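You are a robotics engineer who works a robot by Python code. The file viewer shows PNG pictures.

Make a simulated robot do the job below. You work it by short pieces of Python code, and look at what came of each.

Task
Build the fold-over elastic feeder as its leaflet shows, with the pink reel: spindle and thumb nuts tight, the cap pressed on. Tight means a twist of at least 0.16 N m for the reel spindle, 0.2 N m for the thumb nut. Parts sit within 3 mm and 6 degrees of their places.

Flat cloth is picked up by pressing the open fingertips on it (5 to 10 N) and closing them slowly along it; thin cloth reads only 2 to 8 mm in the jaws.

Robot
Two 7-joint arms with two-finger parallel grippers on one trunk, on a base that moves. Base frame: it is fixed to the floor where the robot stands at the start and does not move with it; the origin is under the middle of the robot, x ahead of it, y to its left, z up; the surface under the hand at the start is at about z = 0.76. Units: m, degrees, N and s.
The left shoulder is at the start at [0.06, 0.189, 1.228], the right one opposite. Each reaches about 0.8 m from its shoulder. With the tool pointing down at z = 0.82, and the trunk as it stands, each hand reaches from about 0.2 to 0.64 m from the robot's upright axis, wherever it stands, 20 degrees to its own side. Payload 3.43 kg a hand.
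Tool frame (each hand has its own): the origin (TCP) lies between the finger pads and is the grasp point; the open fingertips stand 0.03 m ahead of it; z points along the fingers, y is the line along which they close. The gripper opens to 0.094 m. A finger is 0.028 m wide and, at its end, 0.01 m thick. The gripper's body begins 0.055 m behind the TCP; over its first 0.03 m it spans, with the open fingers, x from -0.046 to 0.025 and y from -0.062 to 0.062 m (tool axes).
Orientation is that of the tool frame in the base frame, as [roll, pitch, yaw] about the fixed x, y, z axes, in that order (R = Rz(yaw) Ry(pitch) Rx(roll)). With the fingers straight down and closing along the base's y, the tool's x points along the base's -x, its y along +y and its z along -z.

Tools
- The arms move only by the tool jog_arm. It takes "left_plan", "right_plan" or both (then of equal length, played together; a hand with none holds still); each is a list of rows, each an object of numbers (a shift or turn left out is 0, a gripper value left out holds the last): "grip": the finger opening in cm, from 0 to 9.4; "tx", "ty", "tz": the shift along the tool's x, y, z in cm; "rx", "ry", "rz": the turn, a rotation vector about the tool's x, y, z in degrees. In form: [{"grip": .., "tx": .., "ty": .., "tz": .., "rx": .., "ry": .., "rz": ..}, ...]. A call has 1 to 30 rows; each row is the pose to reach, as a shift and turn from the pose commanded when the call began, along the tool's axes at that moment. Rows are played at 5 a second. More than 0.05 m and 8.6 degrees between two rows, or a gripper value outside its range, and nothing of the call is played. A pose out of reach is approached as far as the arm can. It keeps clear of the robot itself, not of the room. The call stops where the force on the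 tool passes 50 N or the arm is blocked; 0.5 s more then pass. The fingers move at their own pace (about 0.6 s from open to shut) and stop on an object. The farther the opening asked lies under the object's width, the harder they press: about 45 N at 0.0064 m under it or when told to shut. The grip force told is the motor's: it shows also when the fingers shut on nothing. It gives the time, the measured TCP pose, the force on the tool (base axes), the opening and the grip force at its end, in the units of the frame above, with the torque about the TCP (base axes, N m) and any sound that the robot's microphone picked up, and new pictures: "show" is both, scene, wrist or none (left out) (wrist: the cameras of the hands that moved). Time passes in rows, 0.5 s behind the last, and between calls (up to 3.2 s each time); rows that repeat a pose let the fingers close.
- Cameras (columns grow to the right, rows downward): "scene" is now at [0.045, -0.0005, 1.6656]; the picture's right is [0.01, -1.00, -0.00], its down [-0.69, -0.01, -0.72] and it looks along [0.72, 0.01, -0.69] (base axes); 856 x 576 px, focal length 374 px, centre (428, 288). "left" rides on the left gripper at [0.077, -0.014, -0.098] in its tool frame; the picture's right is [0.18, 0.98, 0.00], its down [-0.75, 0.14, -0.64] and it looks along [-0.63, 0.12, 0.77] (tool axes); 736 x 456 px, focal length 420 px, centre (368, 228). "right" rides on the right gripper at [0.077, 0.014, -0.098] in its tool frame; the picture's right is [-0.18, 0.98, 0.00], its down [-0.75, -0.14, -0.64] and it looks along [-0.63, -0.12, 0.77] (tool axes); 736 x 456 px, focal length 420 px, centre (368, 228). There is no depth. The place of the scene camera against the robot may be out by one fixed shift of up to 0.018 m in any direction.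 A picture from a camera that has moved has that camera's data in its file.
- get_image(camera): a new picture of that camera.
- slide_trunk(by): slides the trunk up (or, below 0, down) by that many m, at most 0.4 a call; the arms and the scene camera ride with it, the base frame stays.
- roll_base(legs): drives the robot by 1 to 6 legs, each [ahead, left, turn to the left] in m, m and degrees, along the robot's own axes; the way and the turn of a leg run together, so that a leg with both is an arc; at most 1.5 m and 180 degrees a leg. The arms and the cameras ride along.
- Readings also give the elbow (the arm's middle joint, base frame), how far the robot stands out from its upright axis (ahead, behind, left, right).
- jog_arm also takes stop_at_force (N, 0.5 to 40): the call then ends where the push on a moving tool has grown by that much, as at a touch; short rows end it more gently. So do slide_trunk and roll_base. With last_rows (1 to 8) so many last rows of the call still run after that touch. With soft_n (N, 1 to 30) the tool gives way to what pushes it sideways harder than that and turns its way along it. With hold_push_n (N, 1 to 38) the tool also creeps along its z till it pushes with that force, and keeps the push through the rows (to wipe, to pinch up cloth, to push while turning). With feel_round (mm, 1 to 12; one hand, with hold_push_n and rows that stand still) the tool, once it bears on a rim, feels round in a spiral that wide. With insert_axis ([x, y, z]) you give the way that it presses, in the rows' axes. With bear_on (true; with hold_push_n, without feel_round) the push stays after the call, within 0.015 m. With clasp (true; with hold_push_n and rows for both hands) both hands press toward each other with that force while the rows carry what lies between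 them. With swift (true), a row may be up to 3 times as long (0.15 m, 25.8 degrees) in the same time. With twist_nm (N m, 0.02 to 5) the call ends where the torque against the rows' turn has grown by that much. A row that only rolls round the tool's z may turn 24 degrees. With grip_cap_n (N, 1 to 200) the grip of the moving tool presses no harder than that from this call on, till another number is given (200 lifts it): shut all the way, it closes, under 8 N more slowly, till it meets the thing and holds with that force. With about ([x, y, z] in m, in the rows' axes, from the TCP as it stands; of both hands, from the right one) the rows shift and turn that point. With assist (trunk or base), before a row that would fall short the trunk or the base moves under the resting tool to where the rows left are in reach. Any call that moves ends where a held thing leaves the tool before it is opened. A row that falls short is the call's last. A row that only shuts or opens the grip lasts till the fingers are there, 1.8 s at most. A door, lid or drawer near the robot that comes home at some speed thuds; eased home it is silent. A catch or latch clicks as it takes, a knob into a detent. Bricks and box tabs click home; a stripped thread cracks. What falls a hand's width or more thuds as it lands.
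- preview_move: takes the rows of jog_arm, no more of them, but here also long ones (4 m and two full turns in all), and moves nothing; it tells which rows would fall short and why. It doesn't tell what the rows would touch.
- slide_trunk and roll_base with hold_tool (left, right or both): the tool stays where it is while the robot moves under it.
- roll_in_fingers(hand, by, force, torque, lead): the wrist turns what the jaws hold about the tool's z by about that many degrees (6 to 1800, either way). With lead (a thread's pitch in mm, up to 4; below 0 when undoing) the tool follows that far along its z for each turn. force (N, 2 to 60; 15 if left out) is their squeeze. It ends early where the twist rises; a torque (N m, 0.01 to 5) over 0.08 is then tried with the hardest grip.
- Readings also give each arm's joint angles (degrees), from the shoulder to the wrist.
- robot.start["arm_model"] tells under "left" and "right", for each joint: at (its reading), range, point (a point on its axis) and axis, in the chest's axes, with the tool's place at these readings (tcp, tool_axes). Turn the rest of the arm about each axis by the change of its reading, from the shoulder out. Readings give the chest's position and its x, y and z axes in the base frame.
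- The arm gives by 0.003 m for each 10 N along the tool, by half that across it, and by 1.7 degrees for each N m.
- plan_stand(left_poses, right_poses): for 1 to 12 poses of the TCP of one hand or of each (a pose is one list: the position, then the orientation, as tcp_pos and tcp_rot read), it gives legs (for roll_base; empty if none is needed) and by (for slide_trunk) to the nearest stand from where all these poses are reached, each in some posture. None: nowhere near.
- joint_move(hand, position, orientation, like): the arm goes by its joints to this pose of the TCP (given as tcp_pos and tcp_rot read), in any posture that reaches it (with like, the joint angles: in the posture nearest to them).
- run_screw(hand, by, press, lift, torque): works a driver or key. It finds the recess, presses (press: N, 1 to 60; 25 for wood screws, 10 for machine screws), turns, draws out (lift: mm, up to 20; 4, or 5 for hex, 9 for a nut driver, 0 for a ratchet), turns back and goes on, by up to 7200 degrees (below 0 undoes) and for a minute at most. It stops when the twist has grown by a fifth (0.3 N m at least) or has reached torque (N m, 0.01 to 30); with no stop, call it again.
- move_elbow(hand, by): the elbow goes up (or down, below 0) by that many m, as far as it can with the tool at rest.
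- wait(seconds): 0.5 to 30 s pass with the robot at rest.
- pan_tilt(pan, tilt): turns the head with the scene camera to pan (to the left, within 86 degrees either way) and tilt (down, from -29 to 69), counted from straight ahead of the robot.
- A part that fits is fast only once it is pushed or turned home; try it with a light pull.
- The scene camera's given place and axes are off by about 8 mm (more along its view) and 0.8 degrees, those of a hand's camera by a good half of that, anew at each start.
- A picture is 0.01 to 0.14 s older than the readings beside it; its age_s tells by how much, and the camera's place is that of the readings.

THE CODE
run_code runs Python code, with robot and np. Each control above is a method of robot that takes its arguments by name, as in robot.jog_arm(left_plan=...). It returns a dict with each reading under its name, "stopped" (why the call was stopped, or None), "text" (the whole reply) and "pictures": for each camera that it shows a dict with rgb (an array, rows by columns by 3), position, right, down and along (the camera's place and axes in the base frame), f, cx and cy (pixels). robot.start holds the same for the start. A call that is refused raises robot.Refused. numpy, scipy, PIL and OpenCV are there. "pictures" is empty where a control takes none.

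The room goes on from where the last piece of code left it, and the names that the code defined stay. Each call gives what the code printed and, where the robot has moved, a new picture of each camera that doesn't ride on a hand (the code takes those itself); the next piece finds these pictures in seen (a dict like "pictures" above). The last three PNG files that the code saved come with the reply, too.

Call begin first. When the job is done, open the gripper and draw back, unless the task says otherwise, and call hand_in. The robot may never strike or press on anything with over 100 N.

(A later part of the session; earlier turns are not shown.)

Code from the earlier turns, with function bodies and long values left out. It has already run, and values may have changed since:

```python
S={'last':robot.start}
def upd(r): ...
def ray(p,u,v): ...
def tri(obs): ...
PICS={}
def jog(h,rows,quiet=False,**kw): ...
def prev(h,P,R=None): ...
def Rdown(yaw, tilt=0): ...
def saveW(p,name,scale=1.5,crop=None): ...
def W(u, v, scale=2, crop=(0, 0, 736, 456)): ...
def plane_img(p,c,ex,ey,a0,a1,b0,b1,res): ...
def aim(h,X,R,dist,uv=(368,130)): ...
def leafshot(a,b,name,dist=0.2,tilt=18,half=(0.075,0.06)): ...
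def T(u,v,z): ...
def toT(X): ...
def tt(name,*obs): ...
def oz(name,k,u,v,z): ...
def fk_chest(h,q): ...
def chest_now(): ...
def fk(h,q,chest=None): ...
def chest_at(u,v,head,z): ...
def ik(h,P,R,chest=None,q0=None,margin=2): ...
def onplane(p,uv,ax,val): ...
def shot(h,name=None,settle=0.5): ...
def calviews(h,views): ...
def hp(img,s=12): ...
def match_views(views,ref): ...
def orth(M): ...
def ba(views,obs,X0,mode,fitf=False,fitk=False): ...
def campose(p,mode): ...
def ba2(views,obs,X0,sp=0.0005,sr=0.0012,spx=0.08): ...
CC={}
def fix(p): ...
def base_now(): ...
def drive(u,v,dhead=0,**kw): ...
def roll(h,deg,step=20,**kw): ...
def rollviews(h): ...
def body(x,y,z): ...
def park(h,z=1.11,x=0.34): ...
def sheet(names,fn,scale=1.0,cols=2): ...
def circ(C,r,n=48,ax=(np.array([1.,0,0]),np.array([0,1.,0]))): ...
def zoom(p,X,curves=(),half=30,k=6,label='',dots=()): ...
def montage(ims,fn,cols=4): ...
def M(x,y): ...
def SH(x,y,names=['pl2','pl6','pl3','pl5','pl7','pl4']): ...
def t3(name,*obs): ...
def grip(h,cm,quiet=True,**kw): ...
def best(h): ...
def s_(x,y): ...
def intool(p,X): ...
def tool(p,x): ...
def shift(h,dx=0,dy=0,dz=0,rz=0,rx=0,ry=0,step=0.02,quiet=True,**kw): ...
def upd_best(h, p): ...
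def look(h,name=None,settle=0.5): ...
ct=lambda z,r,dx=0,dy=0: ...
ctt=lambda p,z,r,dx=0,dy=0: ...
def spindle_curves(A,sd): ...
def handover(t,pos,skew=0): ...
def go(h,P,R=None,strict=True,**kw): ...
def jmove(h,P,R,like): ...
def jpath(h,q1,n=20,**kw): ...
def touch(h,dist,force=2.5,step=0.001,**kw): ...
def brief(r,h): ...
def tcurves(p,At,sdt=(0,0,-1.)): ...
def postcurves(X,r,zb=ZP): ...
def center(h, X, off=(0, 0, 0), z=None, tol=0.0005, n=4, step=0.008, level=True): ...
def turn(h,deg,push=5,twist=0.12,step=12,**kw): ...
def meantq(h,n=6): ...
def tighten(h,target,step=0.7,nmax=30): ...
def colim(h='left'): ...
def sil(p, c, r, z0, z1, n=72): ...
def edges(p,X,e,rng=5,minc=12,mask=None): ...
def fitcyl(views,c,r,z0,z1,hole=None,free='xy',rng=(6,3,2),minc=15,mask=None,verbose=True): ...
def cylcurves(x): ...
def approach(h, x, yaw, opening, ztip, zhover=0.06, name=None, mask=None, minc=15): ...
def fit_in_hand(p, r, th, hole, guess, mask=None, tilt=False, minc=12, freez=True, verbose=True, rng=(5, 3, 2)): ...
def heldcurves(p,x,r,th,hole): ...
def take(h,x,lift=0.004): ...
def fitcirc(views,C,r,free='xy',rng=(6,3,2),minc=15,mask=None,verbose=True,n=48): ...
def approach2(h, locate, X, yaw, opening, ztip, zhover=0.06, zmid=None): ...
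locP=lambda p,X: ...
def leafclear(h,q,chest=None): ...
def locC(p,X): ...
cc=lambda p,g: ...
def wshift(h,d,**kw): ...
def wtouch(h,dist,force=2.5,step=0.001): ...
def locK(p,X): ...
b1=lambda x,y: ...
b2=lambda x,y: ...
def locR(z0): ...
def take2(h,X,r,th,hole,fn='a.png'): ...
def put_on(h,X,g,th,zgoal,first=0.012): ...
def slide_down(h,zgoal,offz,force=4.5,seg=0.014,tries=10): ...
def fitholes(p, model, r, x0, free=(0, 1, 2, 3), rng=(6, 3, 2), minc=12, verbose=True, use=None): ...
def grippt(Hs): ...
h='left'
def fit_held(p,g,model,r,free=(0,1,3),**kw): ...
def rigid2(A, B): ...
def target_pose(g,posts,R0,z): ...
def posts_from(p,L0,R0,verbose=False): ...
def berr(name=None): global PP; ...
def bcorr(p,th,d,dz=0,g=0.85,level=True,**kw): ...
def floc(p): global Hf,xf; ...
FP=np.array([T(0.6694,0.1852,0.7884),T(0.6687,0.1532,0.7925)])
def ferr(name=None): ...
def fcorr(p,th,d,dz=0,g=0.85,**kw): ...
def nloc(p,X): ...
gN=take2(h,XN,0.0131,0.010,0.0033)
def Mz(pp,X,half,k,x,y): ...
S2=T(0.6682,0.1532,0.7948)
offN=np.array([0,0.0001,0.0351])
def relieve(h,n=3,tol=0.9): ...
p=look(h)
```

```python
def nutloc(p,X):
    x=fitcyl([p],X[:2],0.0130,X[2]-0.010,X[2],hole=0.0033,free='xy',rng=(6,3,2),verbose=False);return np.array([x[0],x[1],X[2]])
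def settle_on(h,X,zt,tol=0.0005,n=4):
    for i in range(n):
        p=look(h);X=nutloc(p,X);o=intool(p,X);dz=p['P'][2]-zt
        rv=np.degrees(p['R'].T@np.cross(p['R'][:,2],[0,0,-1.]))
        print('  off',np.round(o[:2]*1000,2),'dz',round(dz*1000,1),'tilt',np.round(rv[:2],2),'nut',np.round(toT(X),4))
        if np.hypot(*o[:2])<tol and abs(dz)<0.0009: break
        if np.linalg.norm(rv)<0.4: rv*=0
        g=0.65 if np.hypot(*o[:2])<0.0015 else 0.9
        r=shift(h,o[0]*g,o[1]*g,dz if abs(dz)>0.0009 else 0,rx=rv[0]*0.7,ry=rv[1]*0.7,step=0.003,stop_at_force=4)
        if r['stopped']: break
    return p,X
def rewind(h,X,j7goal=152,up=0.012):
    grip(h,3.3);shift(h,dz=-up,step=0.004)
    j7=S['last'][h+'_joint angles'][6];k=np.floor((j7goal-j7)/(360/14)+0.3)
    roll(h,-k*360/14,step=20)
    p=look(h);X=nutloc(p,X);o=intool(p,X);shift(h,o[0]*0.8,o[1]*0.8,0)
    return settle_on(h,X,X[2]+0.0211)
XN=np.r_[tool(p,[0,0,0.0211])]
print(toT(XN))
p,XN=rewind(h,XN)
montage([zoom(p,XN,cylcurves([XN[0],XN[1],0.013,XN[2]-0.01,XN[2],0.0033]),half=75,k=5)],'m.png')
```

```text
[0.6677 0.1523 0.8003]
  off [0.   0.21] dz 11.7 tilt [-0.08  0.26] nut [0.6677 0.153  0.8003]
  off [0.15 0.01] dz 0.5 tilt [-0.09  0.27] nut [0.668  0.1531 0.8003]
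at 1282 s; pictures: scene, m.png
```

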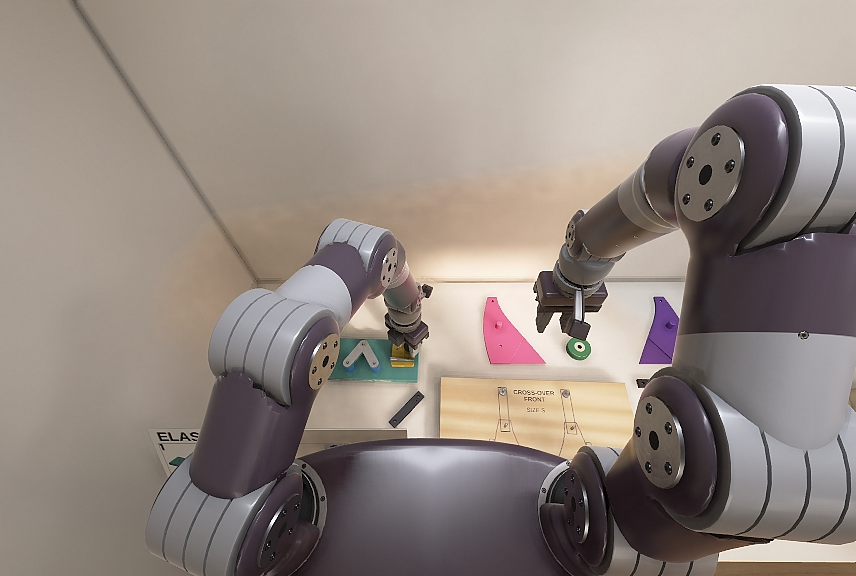

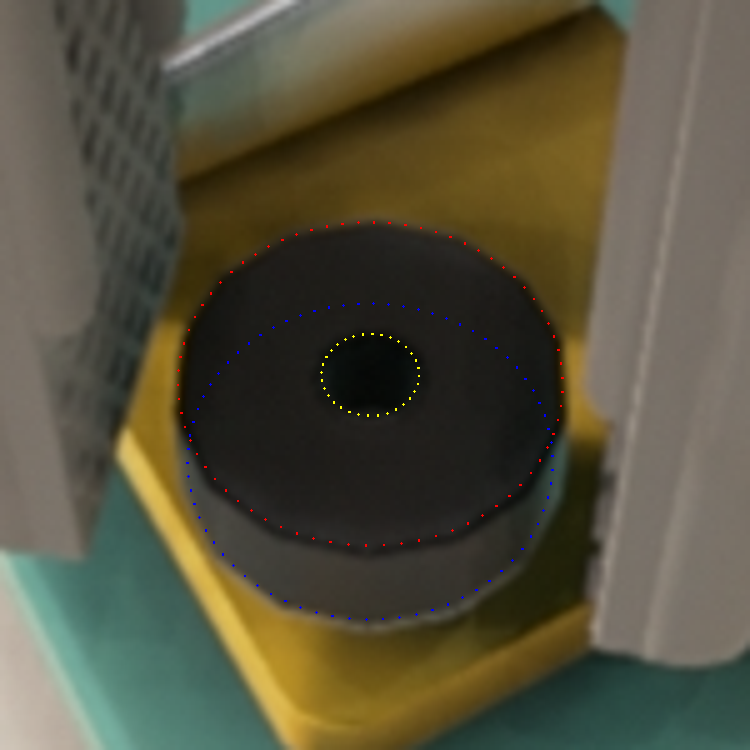

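```python
def stroke(h,total,twist=0.09,seg=100,step=7):
    grip(h,2.75);grip(h,0,grip_cap_n=200);relieve(h,2,2.0)
    done=0
    while done<total-1:
        a=min(seg,total-done);r=turn(h,a,push=2,twist=twist,step=step);done+=a
        p=look(h,None,0.5);print('   bottom',round(p['P'][2]-offN[2],4),S['last'][h+'_mean force'])
        if r['stopped']: return r,p
        if np.hypot(*S['last'][h+'_mean force'][:2])>3: relieve(h,2,2.0)
    return r,p
r,p=stroke(h,S['last']['left_joint angles'][6]+155)
saveW(p,'n7.png',1.5)
```

```text
F [ 2.42  1.46 -0.14] Tq [-0.015 -0.035  0.005]
  F [ 1.38  1.22 -0.16] Tq [-0.02  -0.01  -0.005]
l t 1289.3 T [0.6682, 0.1526, 0.8217] rot [-179.9, 0.5, -163.9] F [4.3, -2.5, 0.7] Tq [0.02, 0.04, 0.05] w 0.0256 gf 45.5 j7 58.4  
   bottom 0.7862 [2.79, -1.84, 2.28]
  F [ 2.48 -2.28  1.77] Tq [-0.025 -0.07   0.04 ]
  F [ 2.22 -2.04  1.92] Tq [-0.03 -0.04  0.04]
l t 1295.9 T [0.6688, 0.1513, 0.8215] rot [-180.0, 0.1, 96.1] F [-2.5, -3.7, 2.9] Tq [-0.07, -0.03, 0.06] w 0.0256 gf 45.0 j7 -42.8  
   bottom 0.7868 [-1.82, -4.23, 2.11]
  F [-2.18 -4.88  2.04] Tq [-0.05   0.     0.015]
  F [-0.27 -2.3   2.68] Tq [-0.065 -0.005 -0.005]
l t 1302.5 T [0.668, 0.1525, 0.8208] rot [-179.9, 0.2, -3.8] F [-1.4, 2.6, 1.9] Tq [0.04, 0.19, 0.04] w 0.0256 gf 45.4 j7 -142.2  
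   bottom 0.7856 [-3.44, 2.88, 3.38]
  F [-3.62  3.34  3.28] Tq [0.025 0.155 0.   ]
  F [-1.32  2.08  2.98] Tq [0.06  0.145 0.005]
l t 1306.6 T [0.6679, 0.1528, 0.8207] rot [-179.9, 0.1, -17.2] F [-2.5, 3.4, 3.6] Tq [-0.04, -0.04, 0.04] w 0.0256 gf 45.4 j7 -155.5  
   bottom 0.7863 [-2.01, 2.99, 3.11]
  F [-2.13  2.86  3.18] Tq [-0.06  -0.015  0.005]
  F [-0.74 -0.56  2.46] Tq [-0.085  0.035 -0.035]
at 1309 s; pictures: scene, n7.png
```

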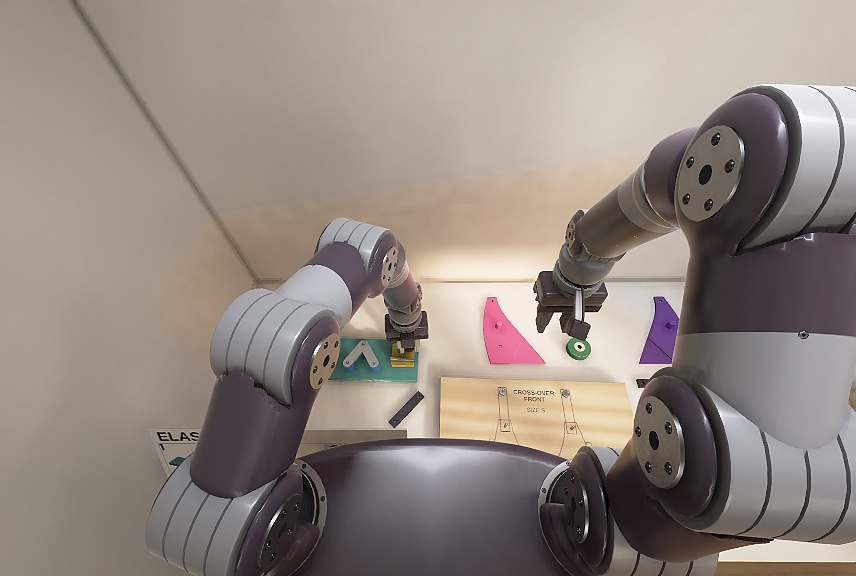

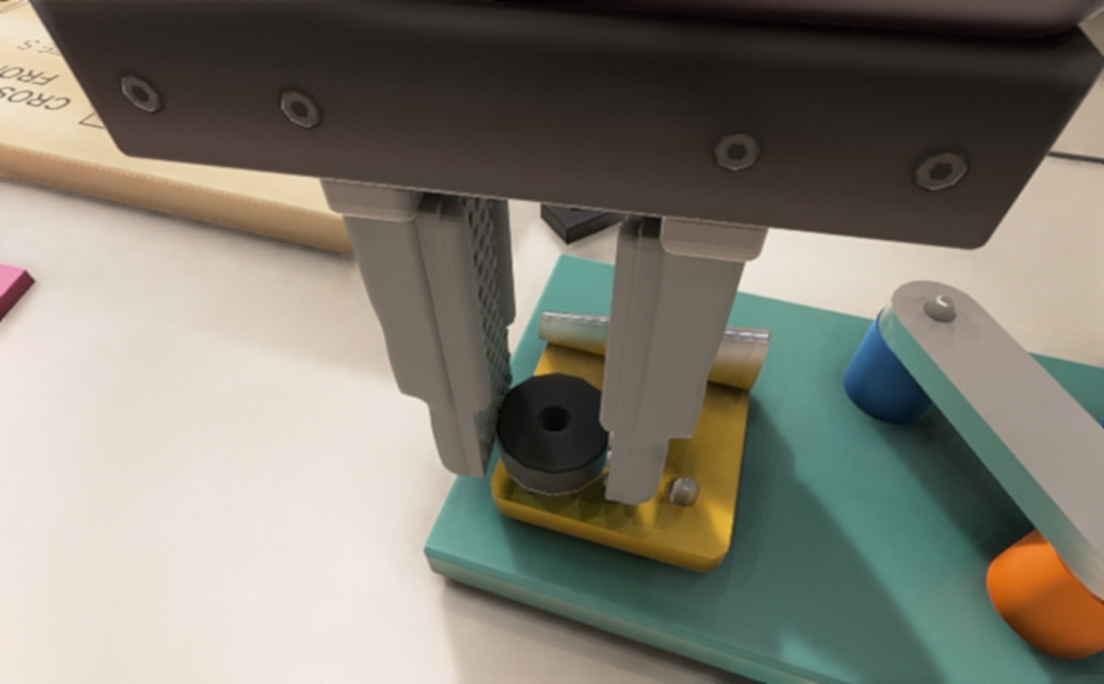

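```python
XN[2]=0.7994
p,XN=rewind(h,XN)
r,p=stroke(h,S['last']['left_joint angles'][6]+155,seg=105)
saveW(p,'n7.png',1.5)
```

```text
off [-0.43 -0.45] dz 13.0 tilt [-0.26  0.19] nut [0.6672 0.1534 0.7994]
  off [ 0.05 -0.08] dz 0.4 tilt [-0.31  0.26] nut [0.6672 0.1535 0.7994]
  F [ 1.1   1.66 -0.05] Tq [ 0.    -0.015 -0.02 ]
l t 1324.2 T [0.6693, 0.1535, 0.8189] rot [-179.8, 0.3, -173.7] F [7.5, -3.6, 0.5] Tq [0.11, -0.02, -0.01] w 0.0249 gf 44.8 j7 47.9  
   bottom 0.7837 [5.44, -2.15, 0.6]
  F [ 5.37 -1.52  0.62] Tq [-0.23  -0.215  0.02 ]
  F [ 3.23 -0.65  0.78] Tq [-0.255 -0.21  -0.02 ]
l t 1330.8 T [0.6696, 0.1515, 0.8191] rot [-179.7, 0.2, 81.4] F [-2.2, -6.9, 2.2] Tq [-0.3, 0.09, 0.03] w 0.0248 gf 44.8 j7 -58.5  
   bottom 0.7842 [-2.05, -6.68, 2.44]
  F [-1.78 -6.62  1.98] Tq [-0.275  0.25   0.   ]
  F [ 0.   -4.26  2.46] Tq [-0.115  0.29  -0.005]
l t 1337.6 T [0.6668, 0.1514, 0.8192] rot [-179.8, 0.3, -18.1] F [-4.8, 2.4, 2.5] Tq [-0.02, 0.09, 0.05] w 0.0246 gf 45.3 j7 -156.2  
   bottom 0.7838 [-3.51, 1.57, 1.75]
  F [-3.52  1.76  1.68] Tq [0.01  0.13  0.005]
  F [-2.37  0.99  1.11] Tq [ 0.075  0.155 -0.01 ]
at 1341 s; pictures: scene, n7.png
```

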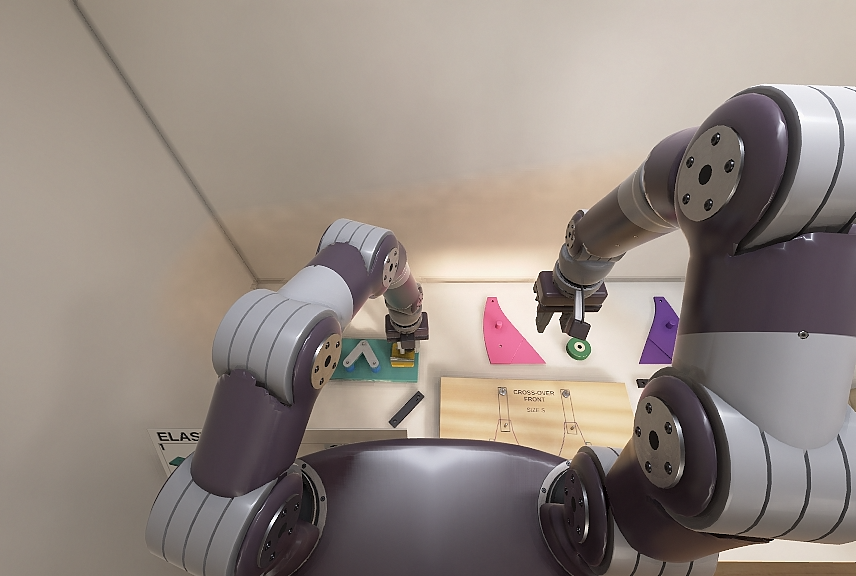

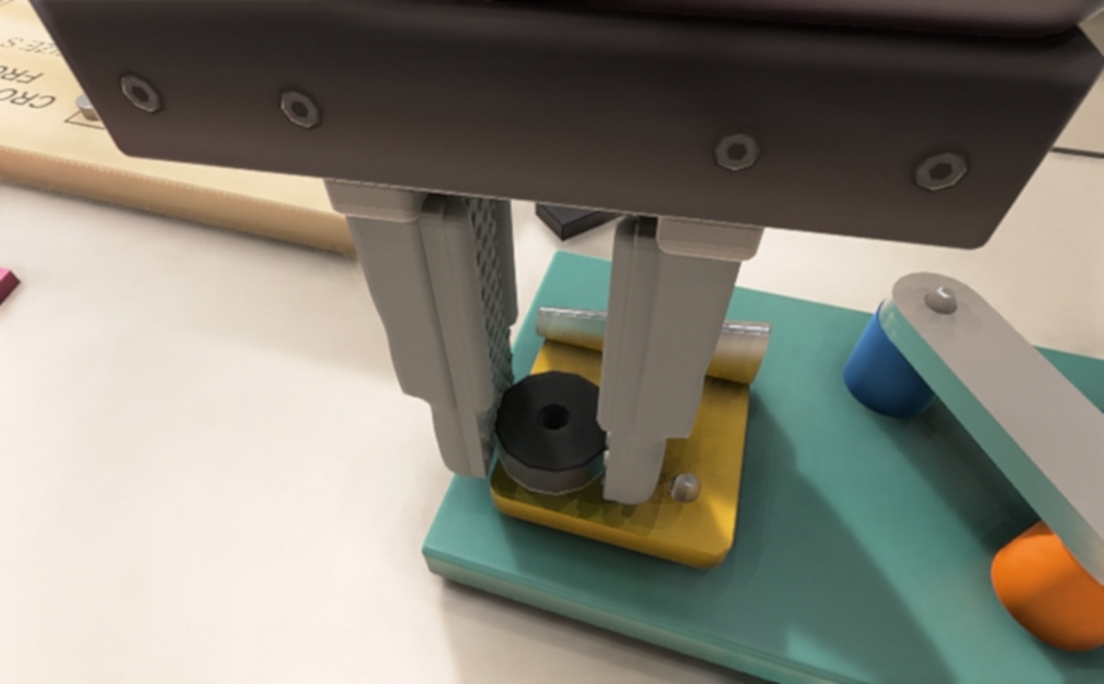

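```python
XN[2]=0.7985
p,XN=rewind(h,XN,up=0.012)
r,p=stroke(h,S['last']['left_joint angles'][6]+155,seg=80)
saveW(p,'n7.png',1.5)
```

```text
off [-0.32 -0.51] dz 11.3 tilt [-0.31  0.12] nut [0.6681 0.1525 0.7985]
  off [ 0.12 -0.59] dz 0.1 tilt [-0.27  0.16] nut [0.668  0.1532 0.7985]
  off [0.07 0.13] dz -0.2 tilt [-0.27  0.1 ] nut [0.6675 0.1535 0.7985]
  F [ 0.66 -1.57 -0.1 ] Tq [-0.03  -0.005 -0.015]
l t 1356.2 T [0.6688, 0.1536, 0.8204] rot [-179.8, 0.2, -149.1] F [0.8, -0.7, -0.8] Tq [-0.24, -0.29, 0.04] w 0.0257 gf 44.9 j7 72.7  
   bottom 0.7853 [2.01, -2.23, -0.2]
  F [ 2.24 -2.39  0.03] Tq [-0.24  -0.24   0.005]
  F [0.4  1.24 3.48] Tq [-0.235 -0.215  0.015]
l t 1362.0 T [0.669, 0.153, 0.8192] rot [-179.8, 0.0, 130.8] F [0.4, -1.1, 2.8] Tq [-0.28, 0.11, 0.02] w 0.0257 gf 44.5 j7 -8.3  
   bottom 0.7847 [0.0, -0.61, 2.6]
l t 1365.3 T [0.6682, 0.1522, 0.8195] rot [-179.8, -0.1, 50.6] F [-2.8, -4.4, 2.3] Tq [-0.03, 0.03, 0.04] w 0.0257 gf 45.1 j7 -88.2  
   bottom 0.7841 [-2.14, -4.13, 2.5]
  F [-2.05 -4.93  2.1 ] Tq [-0.06 -0.02  0.01]
  F [-2.88 -1.48  3.4 ] Tq [-0.06  -0.035  0.015]
l t 1370.8 T [0.6668, 0.1525, 0.8193] rot [-179.8, 0.0, -17.7] F [-0.2, 4.5, 2.5] Tq [-0.03, -0.04, 0.05] w 0.0257 gf 45.2 j7 -155.5  
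   bottom 0.7844 [-0.15, 4.9, 4.02]
  F [-0.06  5.48  3.46] Tq [-0.145  0.045  0.02 ]
  F [-1.27  3.12  3.06] Tq [-0.135  0.08   0.025]
at 1374 s; pictures: scene, n7.png
```

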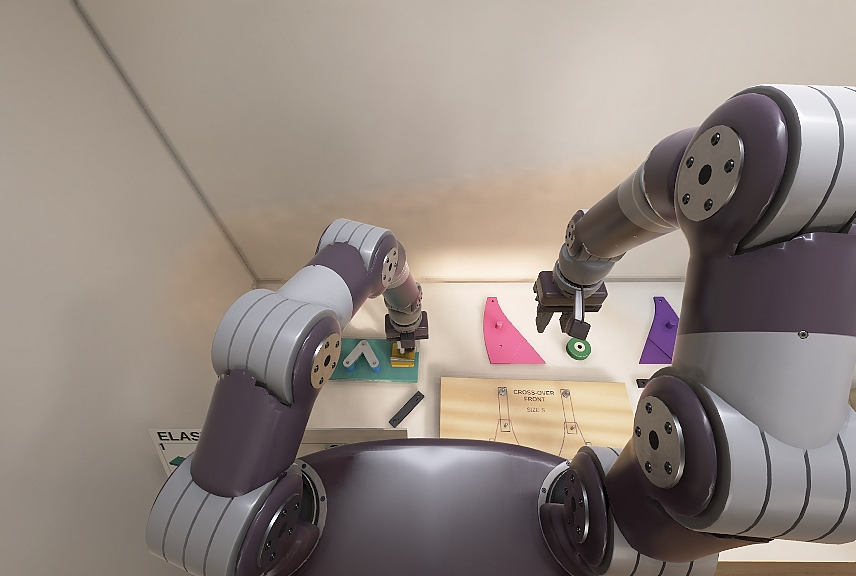

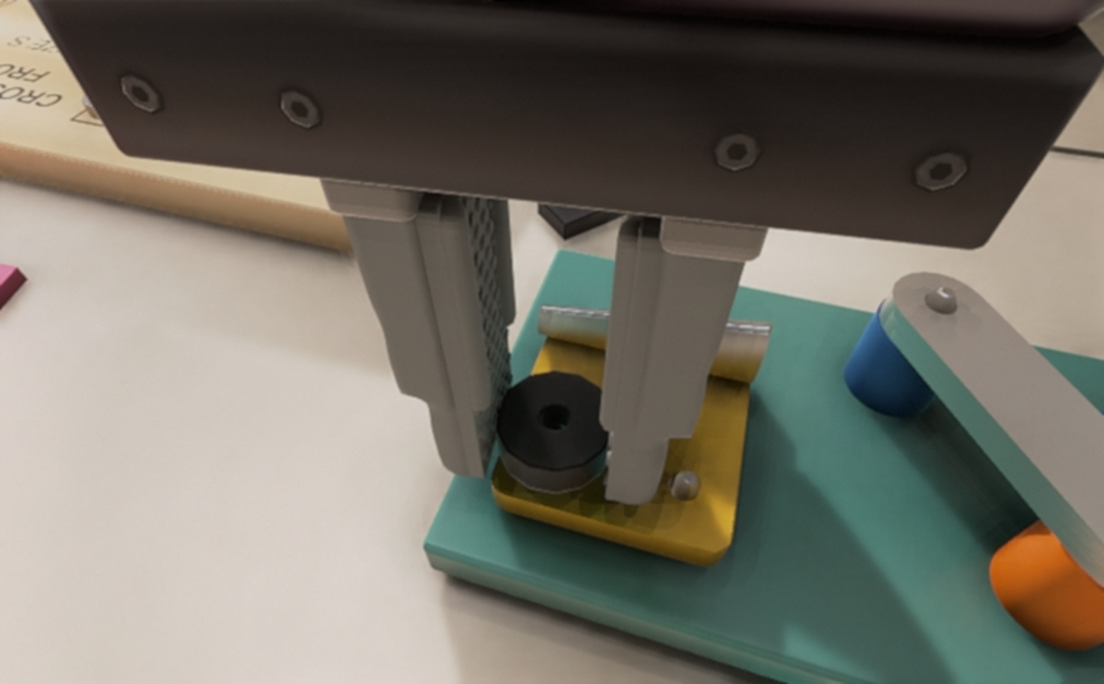

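```python
XN[2]=0.7982
p,XN=rewind(h,XN,up=0.012)
r,p=stroke(h,S['last']['left_joint angles'][6]+155,seg=80)
saveW(p,'n7.png',1.5)
```

```text
off [ 0.1  -0.63] dz 11.3 tilt [-0.    0.22] nut [0.6683 0.1533 0.7982]
  off [-0.34 -0.32] dz -0.1 tilt [-0.08  0.17] nut [0.6687 0.1542 0.7982]
  F [-2.34  1.97  0.26] Tq [ 0.1   -0.11  -0.035]
  F [-2.14 -1.62 -0.18] Tq [ 0.14  -0.175 -0.015]
l t 1389.7 T [0.6694, 0.1532, 0.819] rot [-179.8, 0.3, -148.9] F [5.1, 0.0, 2.1] Tq [-0.1, -0.27, 0.0] w 0.025 gf 45.3 j7 73.4  
   bottom 0.7844 [5.15, 0.69, 1.76]
  F [5.44 0.64 1.33] Tq [-0.12  -0.275 -0.01 ]
  F [3.01 1.23 1.95] Tq [-0.14  -0.29  -0.035]
l t 1396.1 T [0.6698, 0.1529, 0.818] rot [179.8, 0.0, 131.1] F [-2.6, -6.3, 1.2] Tq [0.02, -0.02, 0.05] w 0.0247 gf 45.2 j7 -6.7  
   bottom 0.7831 [-2.11, -4.49, 2.07]
  F [-2.34 -5.24  2.18] Tq [ 0.09  -0.035 -0.015]
  F [ 1.   -3.26  2.09] Tq [ 0.165 -0.165  0.005]
l t 1400.9 T [0.6698, 0.1526, 0.8179] rot [179.9, -0.3, 112.5] F [1.6, 2.2, 0.4] Tq [0.04, -0.07, -0.06] w 0.0246 gf 44.4 j7 -24.9 | STOP: stopped in row 4 (left hand): the torque grew by the amount asked; the commanded pose is now the measured one 
   bottom 0.7834 [1.58, 1.4, 0.17]
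at 1401 s; pictures: scene, n7.png
```

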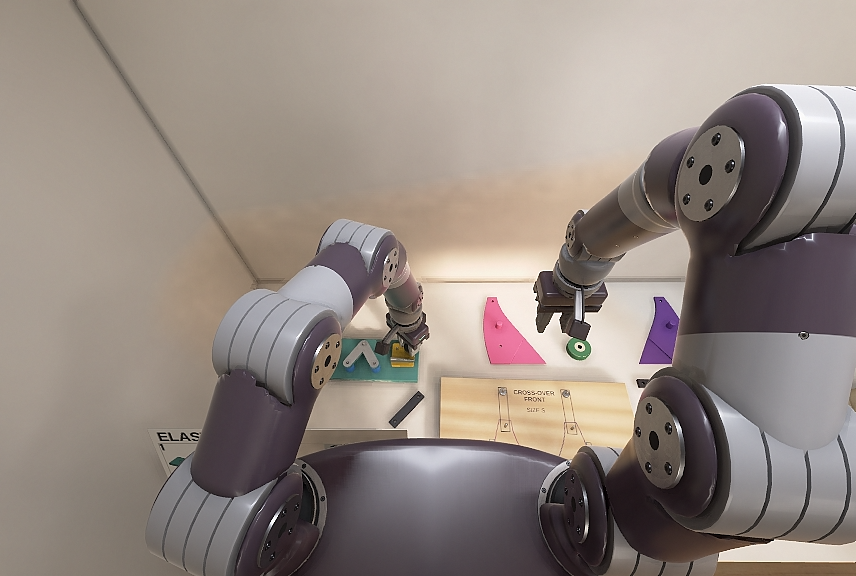

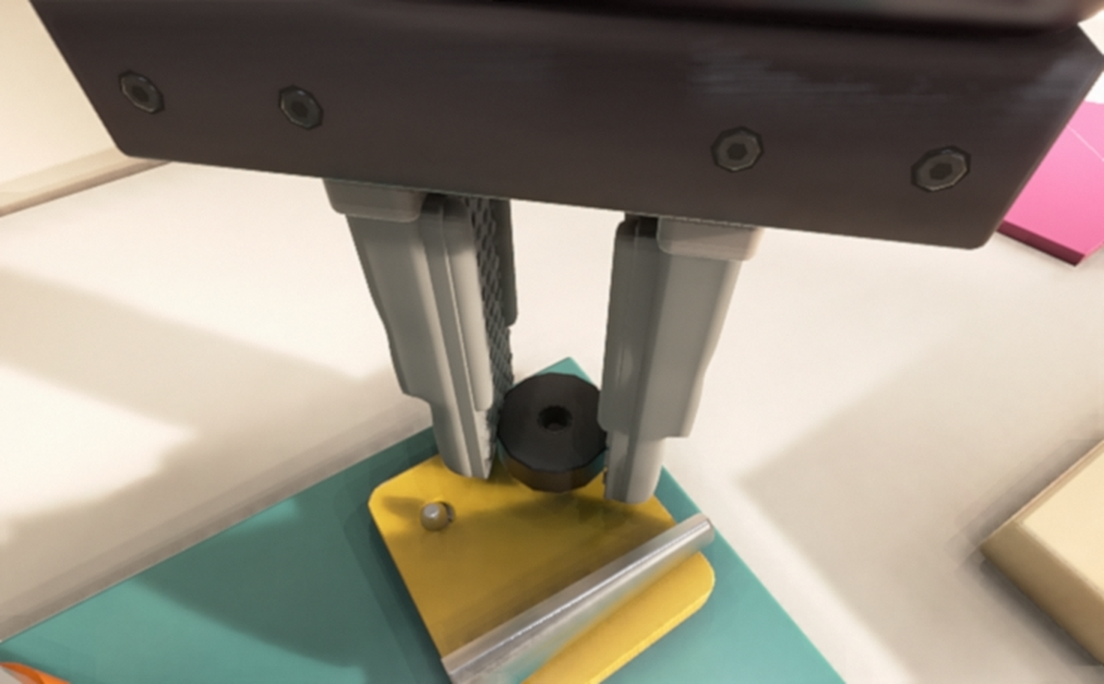

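```python
grip(h,3.2)
t0,f0=meantq(h,6);print('zero',t0,f0)
p=look(h,'t0');XN[2]=0.7977
p,XN=settle_on(h,XN,XN[2]+0.0211,tol=0.0004)
grip(h,2.75);grip(h,0,quiet=False,grip_cap_n=200);relieve(h,2,1.5)
pre=look(h,'t1')
hist=tighten(h,0.2,0.8,30)
p=look(h,'t2');brief(S['last'],h)
Bp=T(0.6185,0.2345,0.813)
montage([zoom(p_,FP[0],[circ(np.r_[FP[0][:2],0.7845],0.0035)],half=40,k=6) for p_ in (pre,p)],'m.png')
```

```text
zero [ 0.0083 -0.005   0.0033] [ 0.06   -0.12   -0.0533]
  off [0.29 0.55] dz 0.3 tilt [ 0.01 -0.37] nut [0.6689 0.152  0.7977]
  off [ 0.48 -0.45] dz 0.5 tilt [-0.04 -0.38] nut [0.6691 0.1517 0.7977]
  off [ 0.46 -0.44] dz 0.5 tilt [-0.04 -0.38] nut [0.6691 0.1518 0.7977]
  off [-0.79  0.38] dz -0.2 tilt [-0.04 -0.36] nut [0.6702 0.1527 0.7977]
l t 1411.4 T [0.6684, 0.1514, 0.8194] rot [179.8, 0.0, 113.2] F [1.0, 1.9, 1.5] Tq [-0.03, -0.06, -0.01] w 0.0251 gf 45.0 j7 -24.1  
  F [1.9  1.5  0.34] Tq [-0.005  0.03   0.035]
  F [-2.26 -0.23  0.18] Tq [-0.085  0.27   0.01 ]
[(-27.0, 0.06, np.float64(-0.007)), (-27.0, 0.1, np.float64(0.047)), (-27.8, 0.05, np.float64(0.03)), (-28.8, 0.1, np.float64(0.067)), (-29.7, 0.06, np.float64(0.02)), (-30.2, 0.09, np.float64(0.05)), (-31.1, 0.09, np.float64(0.067)), (-31.9, 0.12, np.float64(0.053)), (-32.4, 0.08, np.float64(0.02)), (-33.4, 0.11, np.float64(0.047)), (-34.1, 0.08, np.float64(0.07)), (-34.7, 0.09, np.float64(0.077)), (-35.7, 0.09, np.float64(0.043)), (-36.3, 0.11, np.float64(0.083)), (-37.2, 0.15, np.float64(0.08)), (-37.9, 0.1, np.float64(0.077)), (-38.7, 0.09, np.float64(0.057)), (-39.6, 0.12, np.float64(0.067)), (-40.4, 0.14, np.float64(0.09)), (-41.2, 0.1, np.float64(0.063)), (-41.9, 0.1, np.float64(0.063)), (-42.7, 0.15, np.float64(0.08)), (-43.7, 0.11, np.float64(0.067)), (-44.6, 0.11, np.float64(0.077)),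 (-45.3, 0.1, np.float64(0.077)), (-45.9, 0.11, np.float64(0.077)), (-46.8, 0.11, np.float64(0.077)), (-47.7, 0.13, np.float64(0.087)), (-48.1, 0.14, np.float64(0.087)), (-49.1, 0.15, np.float64(0.08))]
l t 1458.1 T [0.6686, 0.1512, 0.8192] rot [-179.9, -0.2, 89.1] F [-0.7, -1.3, -0.3] Tq [-0.05, -0.09, 0.07] w 0.0247 gf 45.0 j7 -49.1
at 1458 s; pictures: scene, m.png
```

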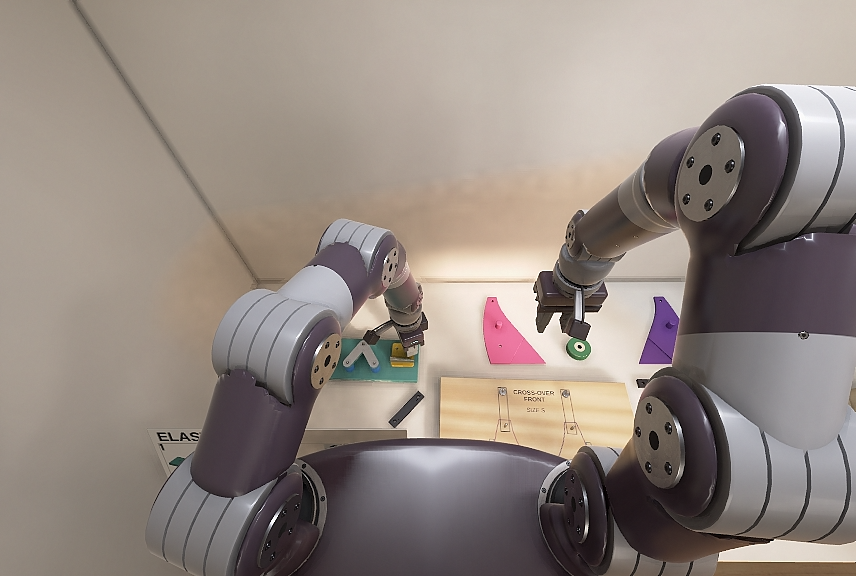

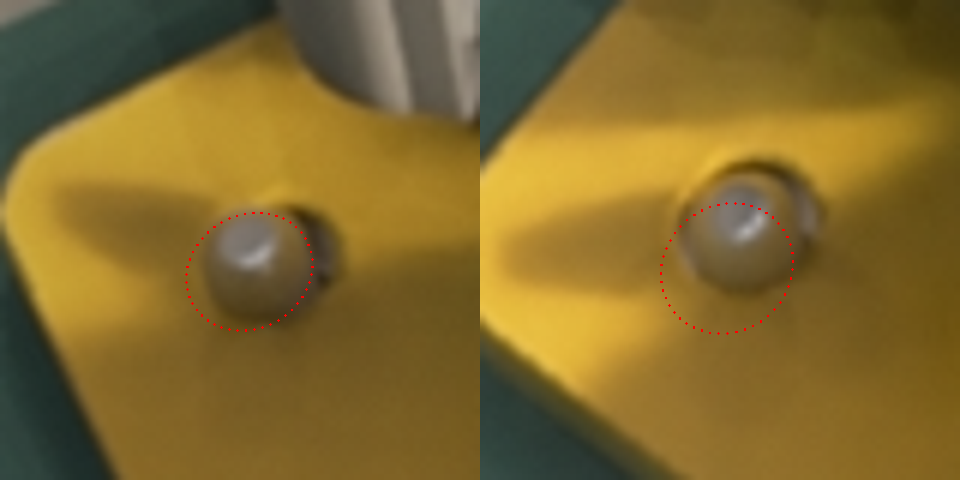

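```python
def tighten2(h,target,step=2.0,nmax=20,peak=0.42):
    hist=[]
    for i in range(nmax):
        r=jog(h,[dict(rz=step/2),dict(rz=step)],quiet=True);a=r[h+'_torque'][2]
        t,f=meantq(h,3);hist.append((S['last'][h+'_joint angles'][6],round(a,2),round(float(t[2]),3),S['last'][h+'_gripper_width'],np.round(f,1).tolist()))
        if r['stopped'] or 'crack' in r['text']: print(r['text']);break
        if t[2]>target or a>peak: break
    for x in hist: print(x)
    return hist
hist=tighten2(h,0.2,2.0,16)
p=look(h,'t3');saveW(p,'t3.png',1.5)
montage([zoom(p_,FP[0],[circ(np.r_[FP[0][:2],0.7845],0.0035)],half=40,k=6) for p_ in (pre,p)],'m.png')
```

```text
(-51.1, 0.12, 0.047, 0.0247, [-0.9, -1.9, 0.3])
(-53.1, 0.12, 0.05, 0.0247, [-0.8, -2.2, 0.1])
(-54.7, 0.16, 0.05, 0.0247, [1.1, 1.3, 0.3])
(-57.0, 0.11, 0.047, 0.0247, [-1.8, 2.0, 0.0])
(-59.2, 0.12, 0.057, 0.0247, [-2.9, -0.8, 0.1])
(-60.9, 0.17, 0.053, 0.0247, [0.4, 1.5, 0.2])
(-63.1, 0.1, 0.06, 0.0247, [-3.1, -0.8, 0.1])
(-64.9, 0.11, 0.063, 0.0247, [0.6, 1.0, 0.2])
(-66.9, 0.15, 0.067, 0.0247, [-1.7, 2.2, 0.1])
(-68.5, 0.12, 0.053, 0.0247, [-1.3, 2.3, -0.2])
(-70.5, 0.1, 0.06, 0.0247, [0.3, -1.7, 0.1])
(-72.5, 0.17, 0.067, 0.0247, [-3.3, -1.3, 0.3])
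(-74.5, 0.16, 0.077, 0.0247, [-3.1, -1.4, 0.0])
(-76.2, 0.14, 0.07, 0.0247, [0.9, 1.0, 0.1])
(-78.0, 0.15, 0.083, 0.0247, [1.0, 1.2, -0.1])
(-80.0, 0.16, 0.047, 0.0247, [0.8, 1.2, 0.1])
at 1493 s; pictures: scene, t3.png, m.png
```

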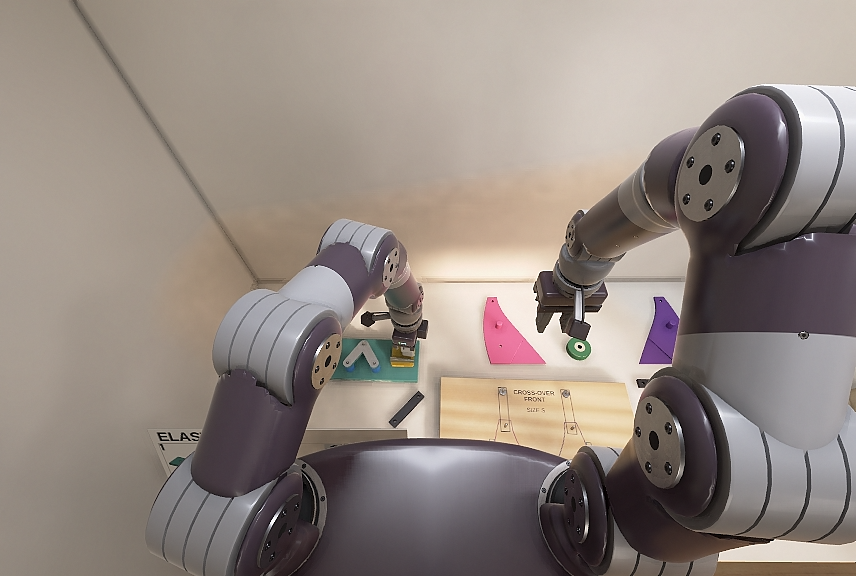

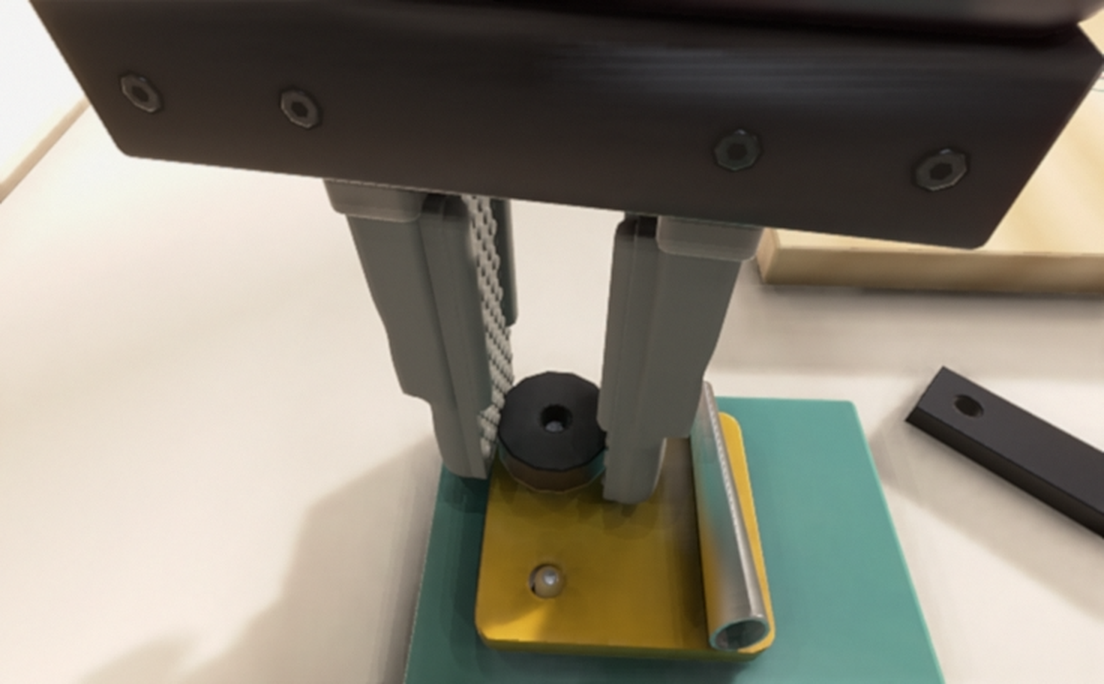

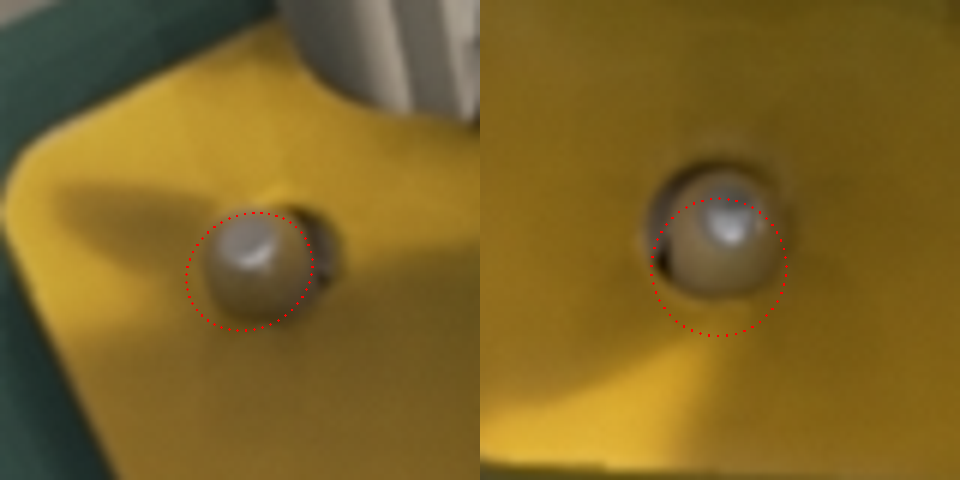

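```python
hist=tighten2(h,0.2,3.0,24,peak=0.34)
p=look(h,'t4');saveW(p,'t4.png',1.5)
```

```text
(-83.2, 0.17, 0.06, 0.0247, [-2.8, -1.2, 0.1])
(-86.3, 0.17, 0.08, 0.0247, [-3.2, -1.0, -0.1])
(-89.3, 0.17, 0.06, 0.0247, [-3.0, -1.3, 0.0])
(-92.1, 0.2, 0.057, 0.0247, [-0.7, -1.9, -0.2])
(-95.1, 0.2, 0.09, 0.0247, [-2.7, -1.3, 0.2])
(-98.0, 0.19, 0.083, 0.0247, [-2.2, 1.7, 0.3])
(-101.0, 0.23, 0.09, 0.0247, [-2.5, 2.2, 0.4])
(-103.9, 0.24, 0.083, 0.0247, [-2.3, 2.0, 0.1])
(-107.1, 0.19, 0.063, 0.0247, [-3.5, -0.3, -0.1])
(-110.4, 0.24, 0.083, 0.0247, [-2.3, 2.3, 0.4])
(-113.7, 0.25, 0.097, 0.0247, [-3.8, 0.0, -0.0])
(-117.3, 0.25, 0.087, 0.0247, [-2.3, 2.4, 0.1])
(-120.6, 0.26, 0.06, 0.0247, [-3.6, 0.0, 0.2])
(-123.1, 0.29, 0.103, 0.0247, [-2.1, 2.3, 0.1])
(-126.3, 0.28, 0.09, 0.0247, [-2.3, 2.2, 0.2])
(-129.2, 0.31, 0.107, 0.0247, [-2.7, 2.2, 0.3])
(-132.1, 0.34, 0.103, 0.0247, [-2.3, 2.2, 0.1])
(-134.6, 0.31, 0.11, 0.0247, [-2.5, 2.4, 0.1])
(-137.7, 0.36, 0.127, 0.0247, [-2.4, 2.4, 0.1])
at 1535 s; pictures: scene, t4.png
```

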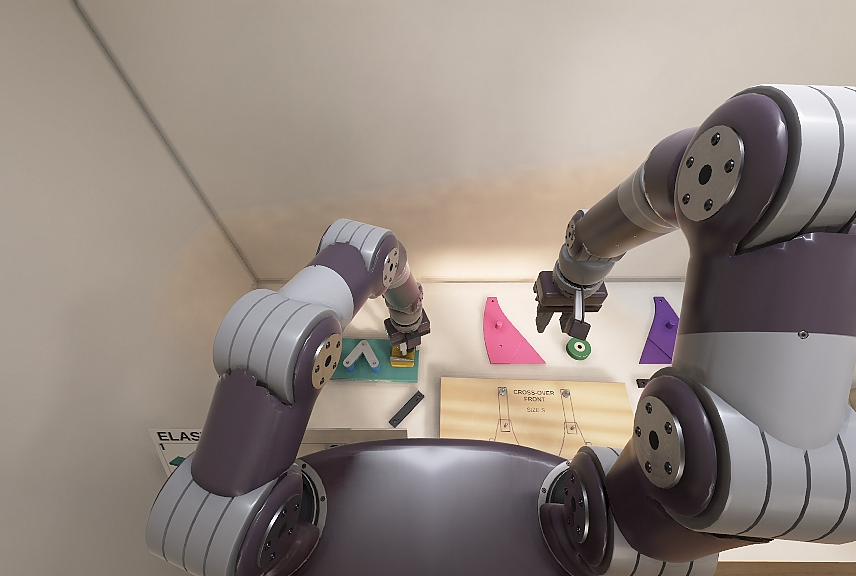

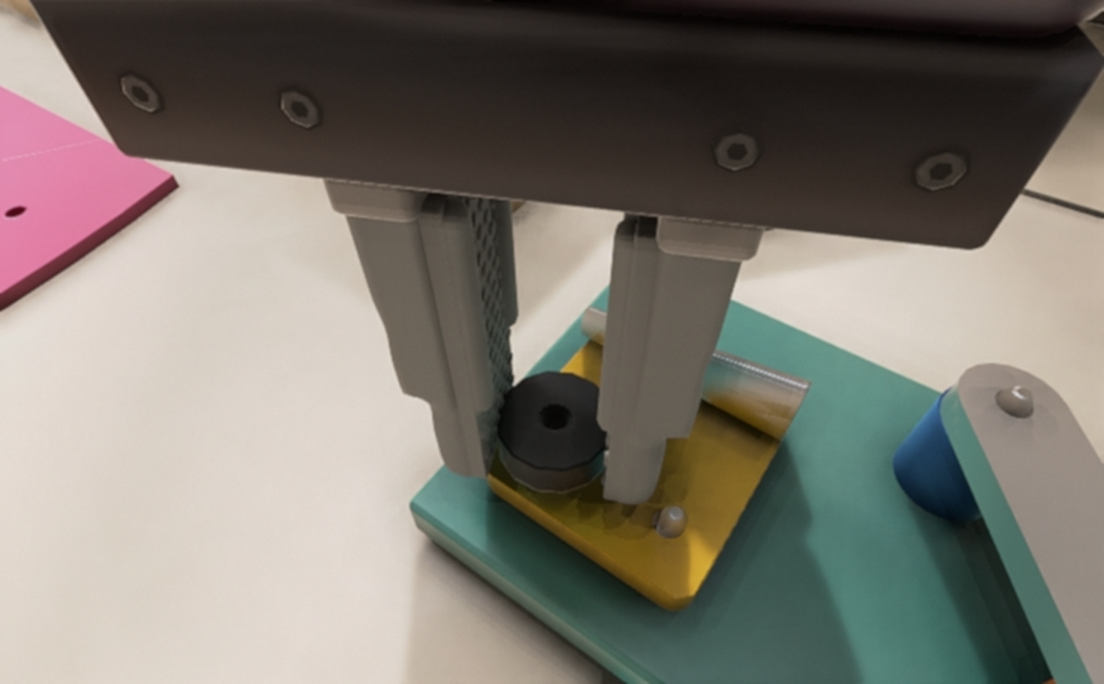

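```python
t,f=meantq(h,8);print('rest',t,f,S['last'][h+'_joint angles'][6])
r=jog(h,[dict(rz=0.1*(k+1)) for k in range(20)],quiet=True);print('slow 0.5deg/s',r[h+'_torque'],r[h+'_joint angles'][6],r['t'])
for i in range(8):
    r=upd(robot.wait(seconds=0.5));print(r['t'],r[h+'_torque'],r[h+'_joint angles'][6],r[h+'_tcp_rot'])
```

```text
rest [-0.015  -0.0163  0.0875] [-2.2125  2.4488 -0.005 ] -137.8
slow 0.5deg/s [-0.1, -0.07, 0.17] -139.3 1543.5
1544.0 [-0.08, -0.07, 0.12] -139.4 [-179.8, 0.2, -1.7]
1544.5 [-0.01, 0.03, 0.07] -139.5 [-179.7, 0.2, -1.7]
1545.0 [-0.05, -0.02, 0.11] -139.5 [-179.7, 0.2, -1.7]
1545.5 [-0.09, -0.03, 0.11] -139.5 [-179.7, 0.2, -1.7]
1546.1 [-0.07, -0.01, 0.09] -139.5 [-179.6, 0.3, -1.7]
1546.6 [-0.03, 0.01, 0.06] -139.5 [-179.6, 0.3, -1.7]
1547.1 [-0.1, 0.02, 0.06] -139.5 [-179.6, 0.3, -1.7]
1547.6 [-0.05, -0.02, 0.12] -139.5 [-179.6, 0.3, -1.7]
at 1548 s; pictures: scene
```

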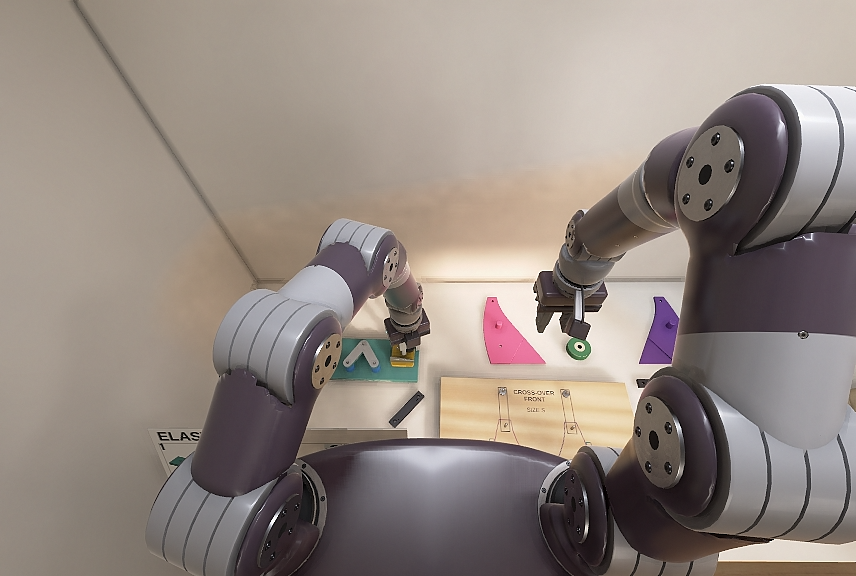

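```python
def show(r): print(r['t'],r[h+'_torque'],r[h+'_wrist_force'],r[h+'_joint angles'][6],r[h+'_tcp_rot'],r[h+'_gripper_width'],r['stopped'])
r=jog(h,[dict(rz=0.1*(k+1)) for k in range(30)],quiet=True,twist_nm=0.16);show(r)
for i in range(4): show(upd(robot.wait(seconds=0.5)))
print(r['text'][-400:])
```

```text
1556.8 [-0.01, -0.02, 0.21] [-3.3, 2.8, -0.1] -141.8 [-179.4, 0.1, -4.4] 0.0247 None
1557.3 [-0.1, -0.09, 0.13] [-1.8, 2.5, -0.1] -142.0 [-179.5, 0.1, -4.6] 0.0247 None
1557.8 [-0.04, -0.03, 0.1] [-2.7, 3.0, 0.0] -142.0 [-179.5, 0.1, -4.8] 0.0247 None
1558.3 [-0.04, -0.02, 0.1] [-2.3, 3.0, -0.3] -142.1 [-179.5, 0.2, -4.8] 0.0247 None
1558.8 [-0.07, -0.03, 0.12] [-3.3, 3.2, 0.3] -142.1 [-179.5, 0.2, -4.8] 0.0247 None
.3, -4.4]
right_elbow: [0.349, -0.2584, 1.5087]
left joints allow a turn about the tool's z of: [30.0, -310.0]
trunk travel left (down, up): [-0.809, 0.181]
robot x, y, heading: [0.2402, 0.0038, -22.8]
stands out: [0.543, 0.253, 0.272, 0.262]
chest position: [0.243, 0.0024, 1.2374]
chest axes: [[0.9221, -0.3869, -0.0012], [0.3869, 0.9221, 0.0003], [0.001, -0.0008, 1.0]]
head pan, tilt: [0.0, 54.9]
at 1559 s; pictures: scene
```

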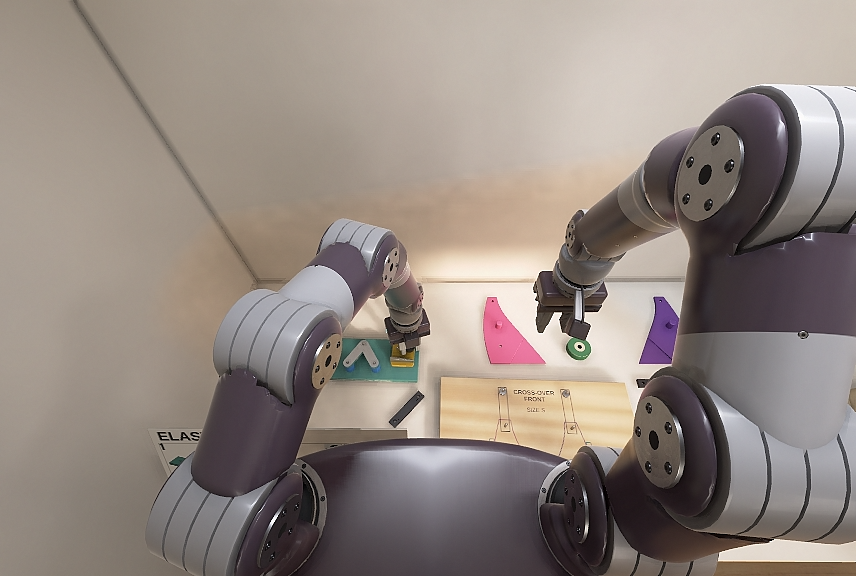

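```python
def nutphase(p,g=(0,0,0.0213)):
    a=np.linspace(0,2*np.pi,360,endpoint=False);e0=np.stack([np.cos(a),np.sin(a),0*a],1)
    cam=CC[p['hand']]['pos'];face=(cam[:2]@e0[:,:2].T)>0.013
    out=[]
    for sel,dz in ((e0[:,0]<-0.5,0),(e0[:,0]>0.55,0.010)):
        E=e0[sel];X=p['P']+(np.array(g)+0.013*E+[0,0,dz])@p['R'].T
        q,nn,ok=edges(p,X,E@p['R'].T,3,10)
        zt=g[2]+dz;pts=[]
        for qq in q[ok]:
            o,d=ray(p,*qq);o=intool(p,o);d=p['R'].T@d;pts.append((o+d*(zt-o[2])/d[2])[:2])
        out.append(np.array(pts))
    best=[]
    for ph in np.arange(0,360/14,0.25):
        s=0
        for pts in out:
            th=np.arctan2(pts[:,1],pts[:,0]);r=np.hypot(*pts.T)
            loc=(np.degrees(th)-ph)%(360/14)-180/14
            mod=0.0131*np.cos(np.pi/14)/np.cos(np.radians(loc))
            A=np.c_[np.ones(len(th)),np.cos(th),np.sin(th)];res=r-mod;res-=A@np.linalg.lstsq(A,res,rcond=None)[0]
            s+=np.minimum(res**2,1e-8).sum()
        best.append(s)
    ph=np.argmin(best)*0.25
    return (ph+180/14)%(360/14)-180/14
pnow=look(h,'t5')
for k in ('n6','t1','t2','t3','t4','t5'):
    print(k,round(nutphase(PICS[k]),2))
for k in ('t4','t5'):
    x=fitcirc([PICS[k]],T(0.6188,0.2345,0.7768),0.0115,free='xy')
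montage([zoom(PICS[k],tool(PICS[k],[0,0,0.026]),half=50,k=4) for k in ('t1','t2','t3','t5')]+[zoom(pnow,T(0.6188,0.2345,0.8088),[circ(T(0.6188,0.2345,0.8088),0.0035)],half=50,k=4)],'m.png')
```

```text
n6 -10.21
t1 -12.71
t2 7.25
t3 7.5
t4 7.25
t5 7.25
circ T [0.6188 0.2344 0.7768] r 0.0115 n 22 med 0.11
circ T [0.6182 0.235  0.7768] r 0.0115 n 23 med 0.1
at 1559 s; pictures: scene, m.png
```

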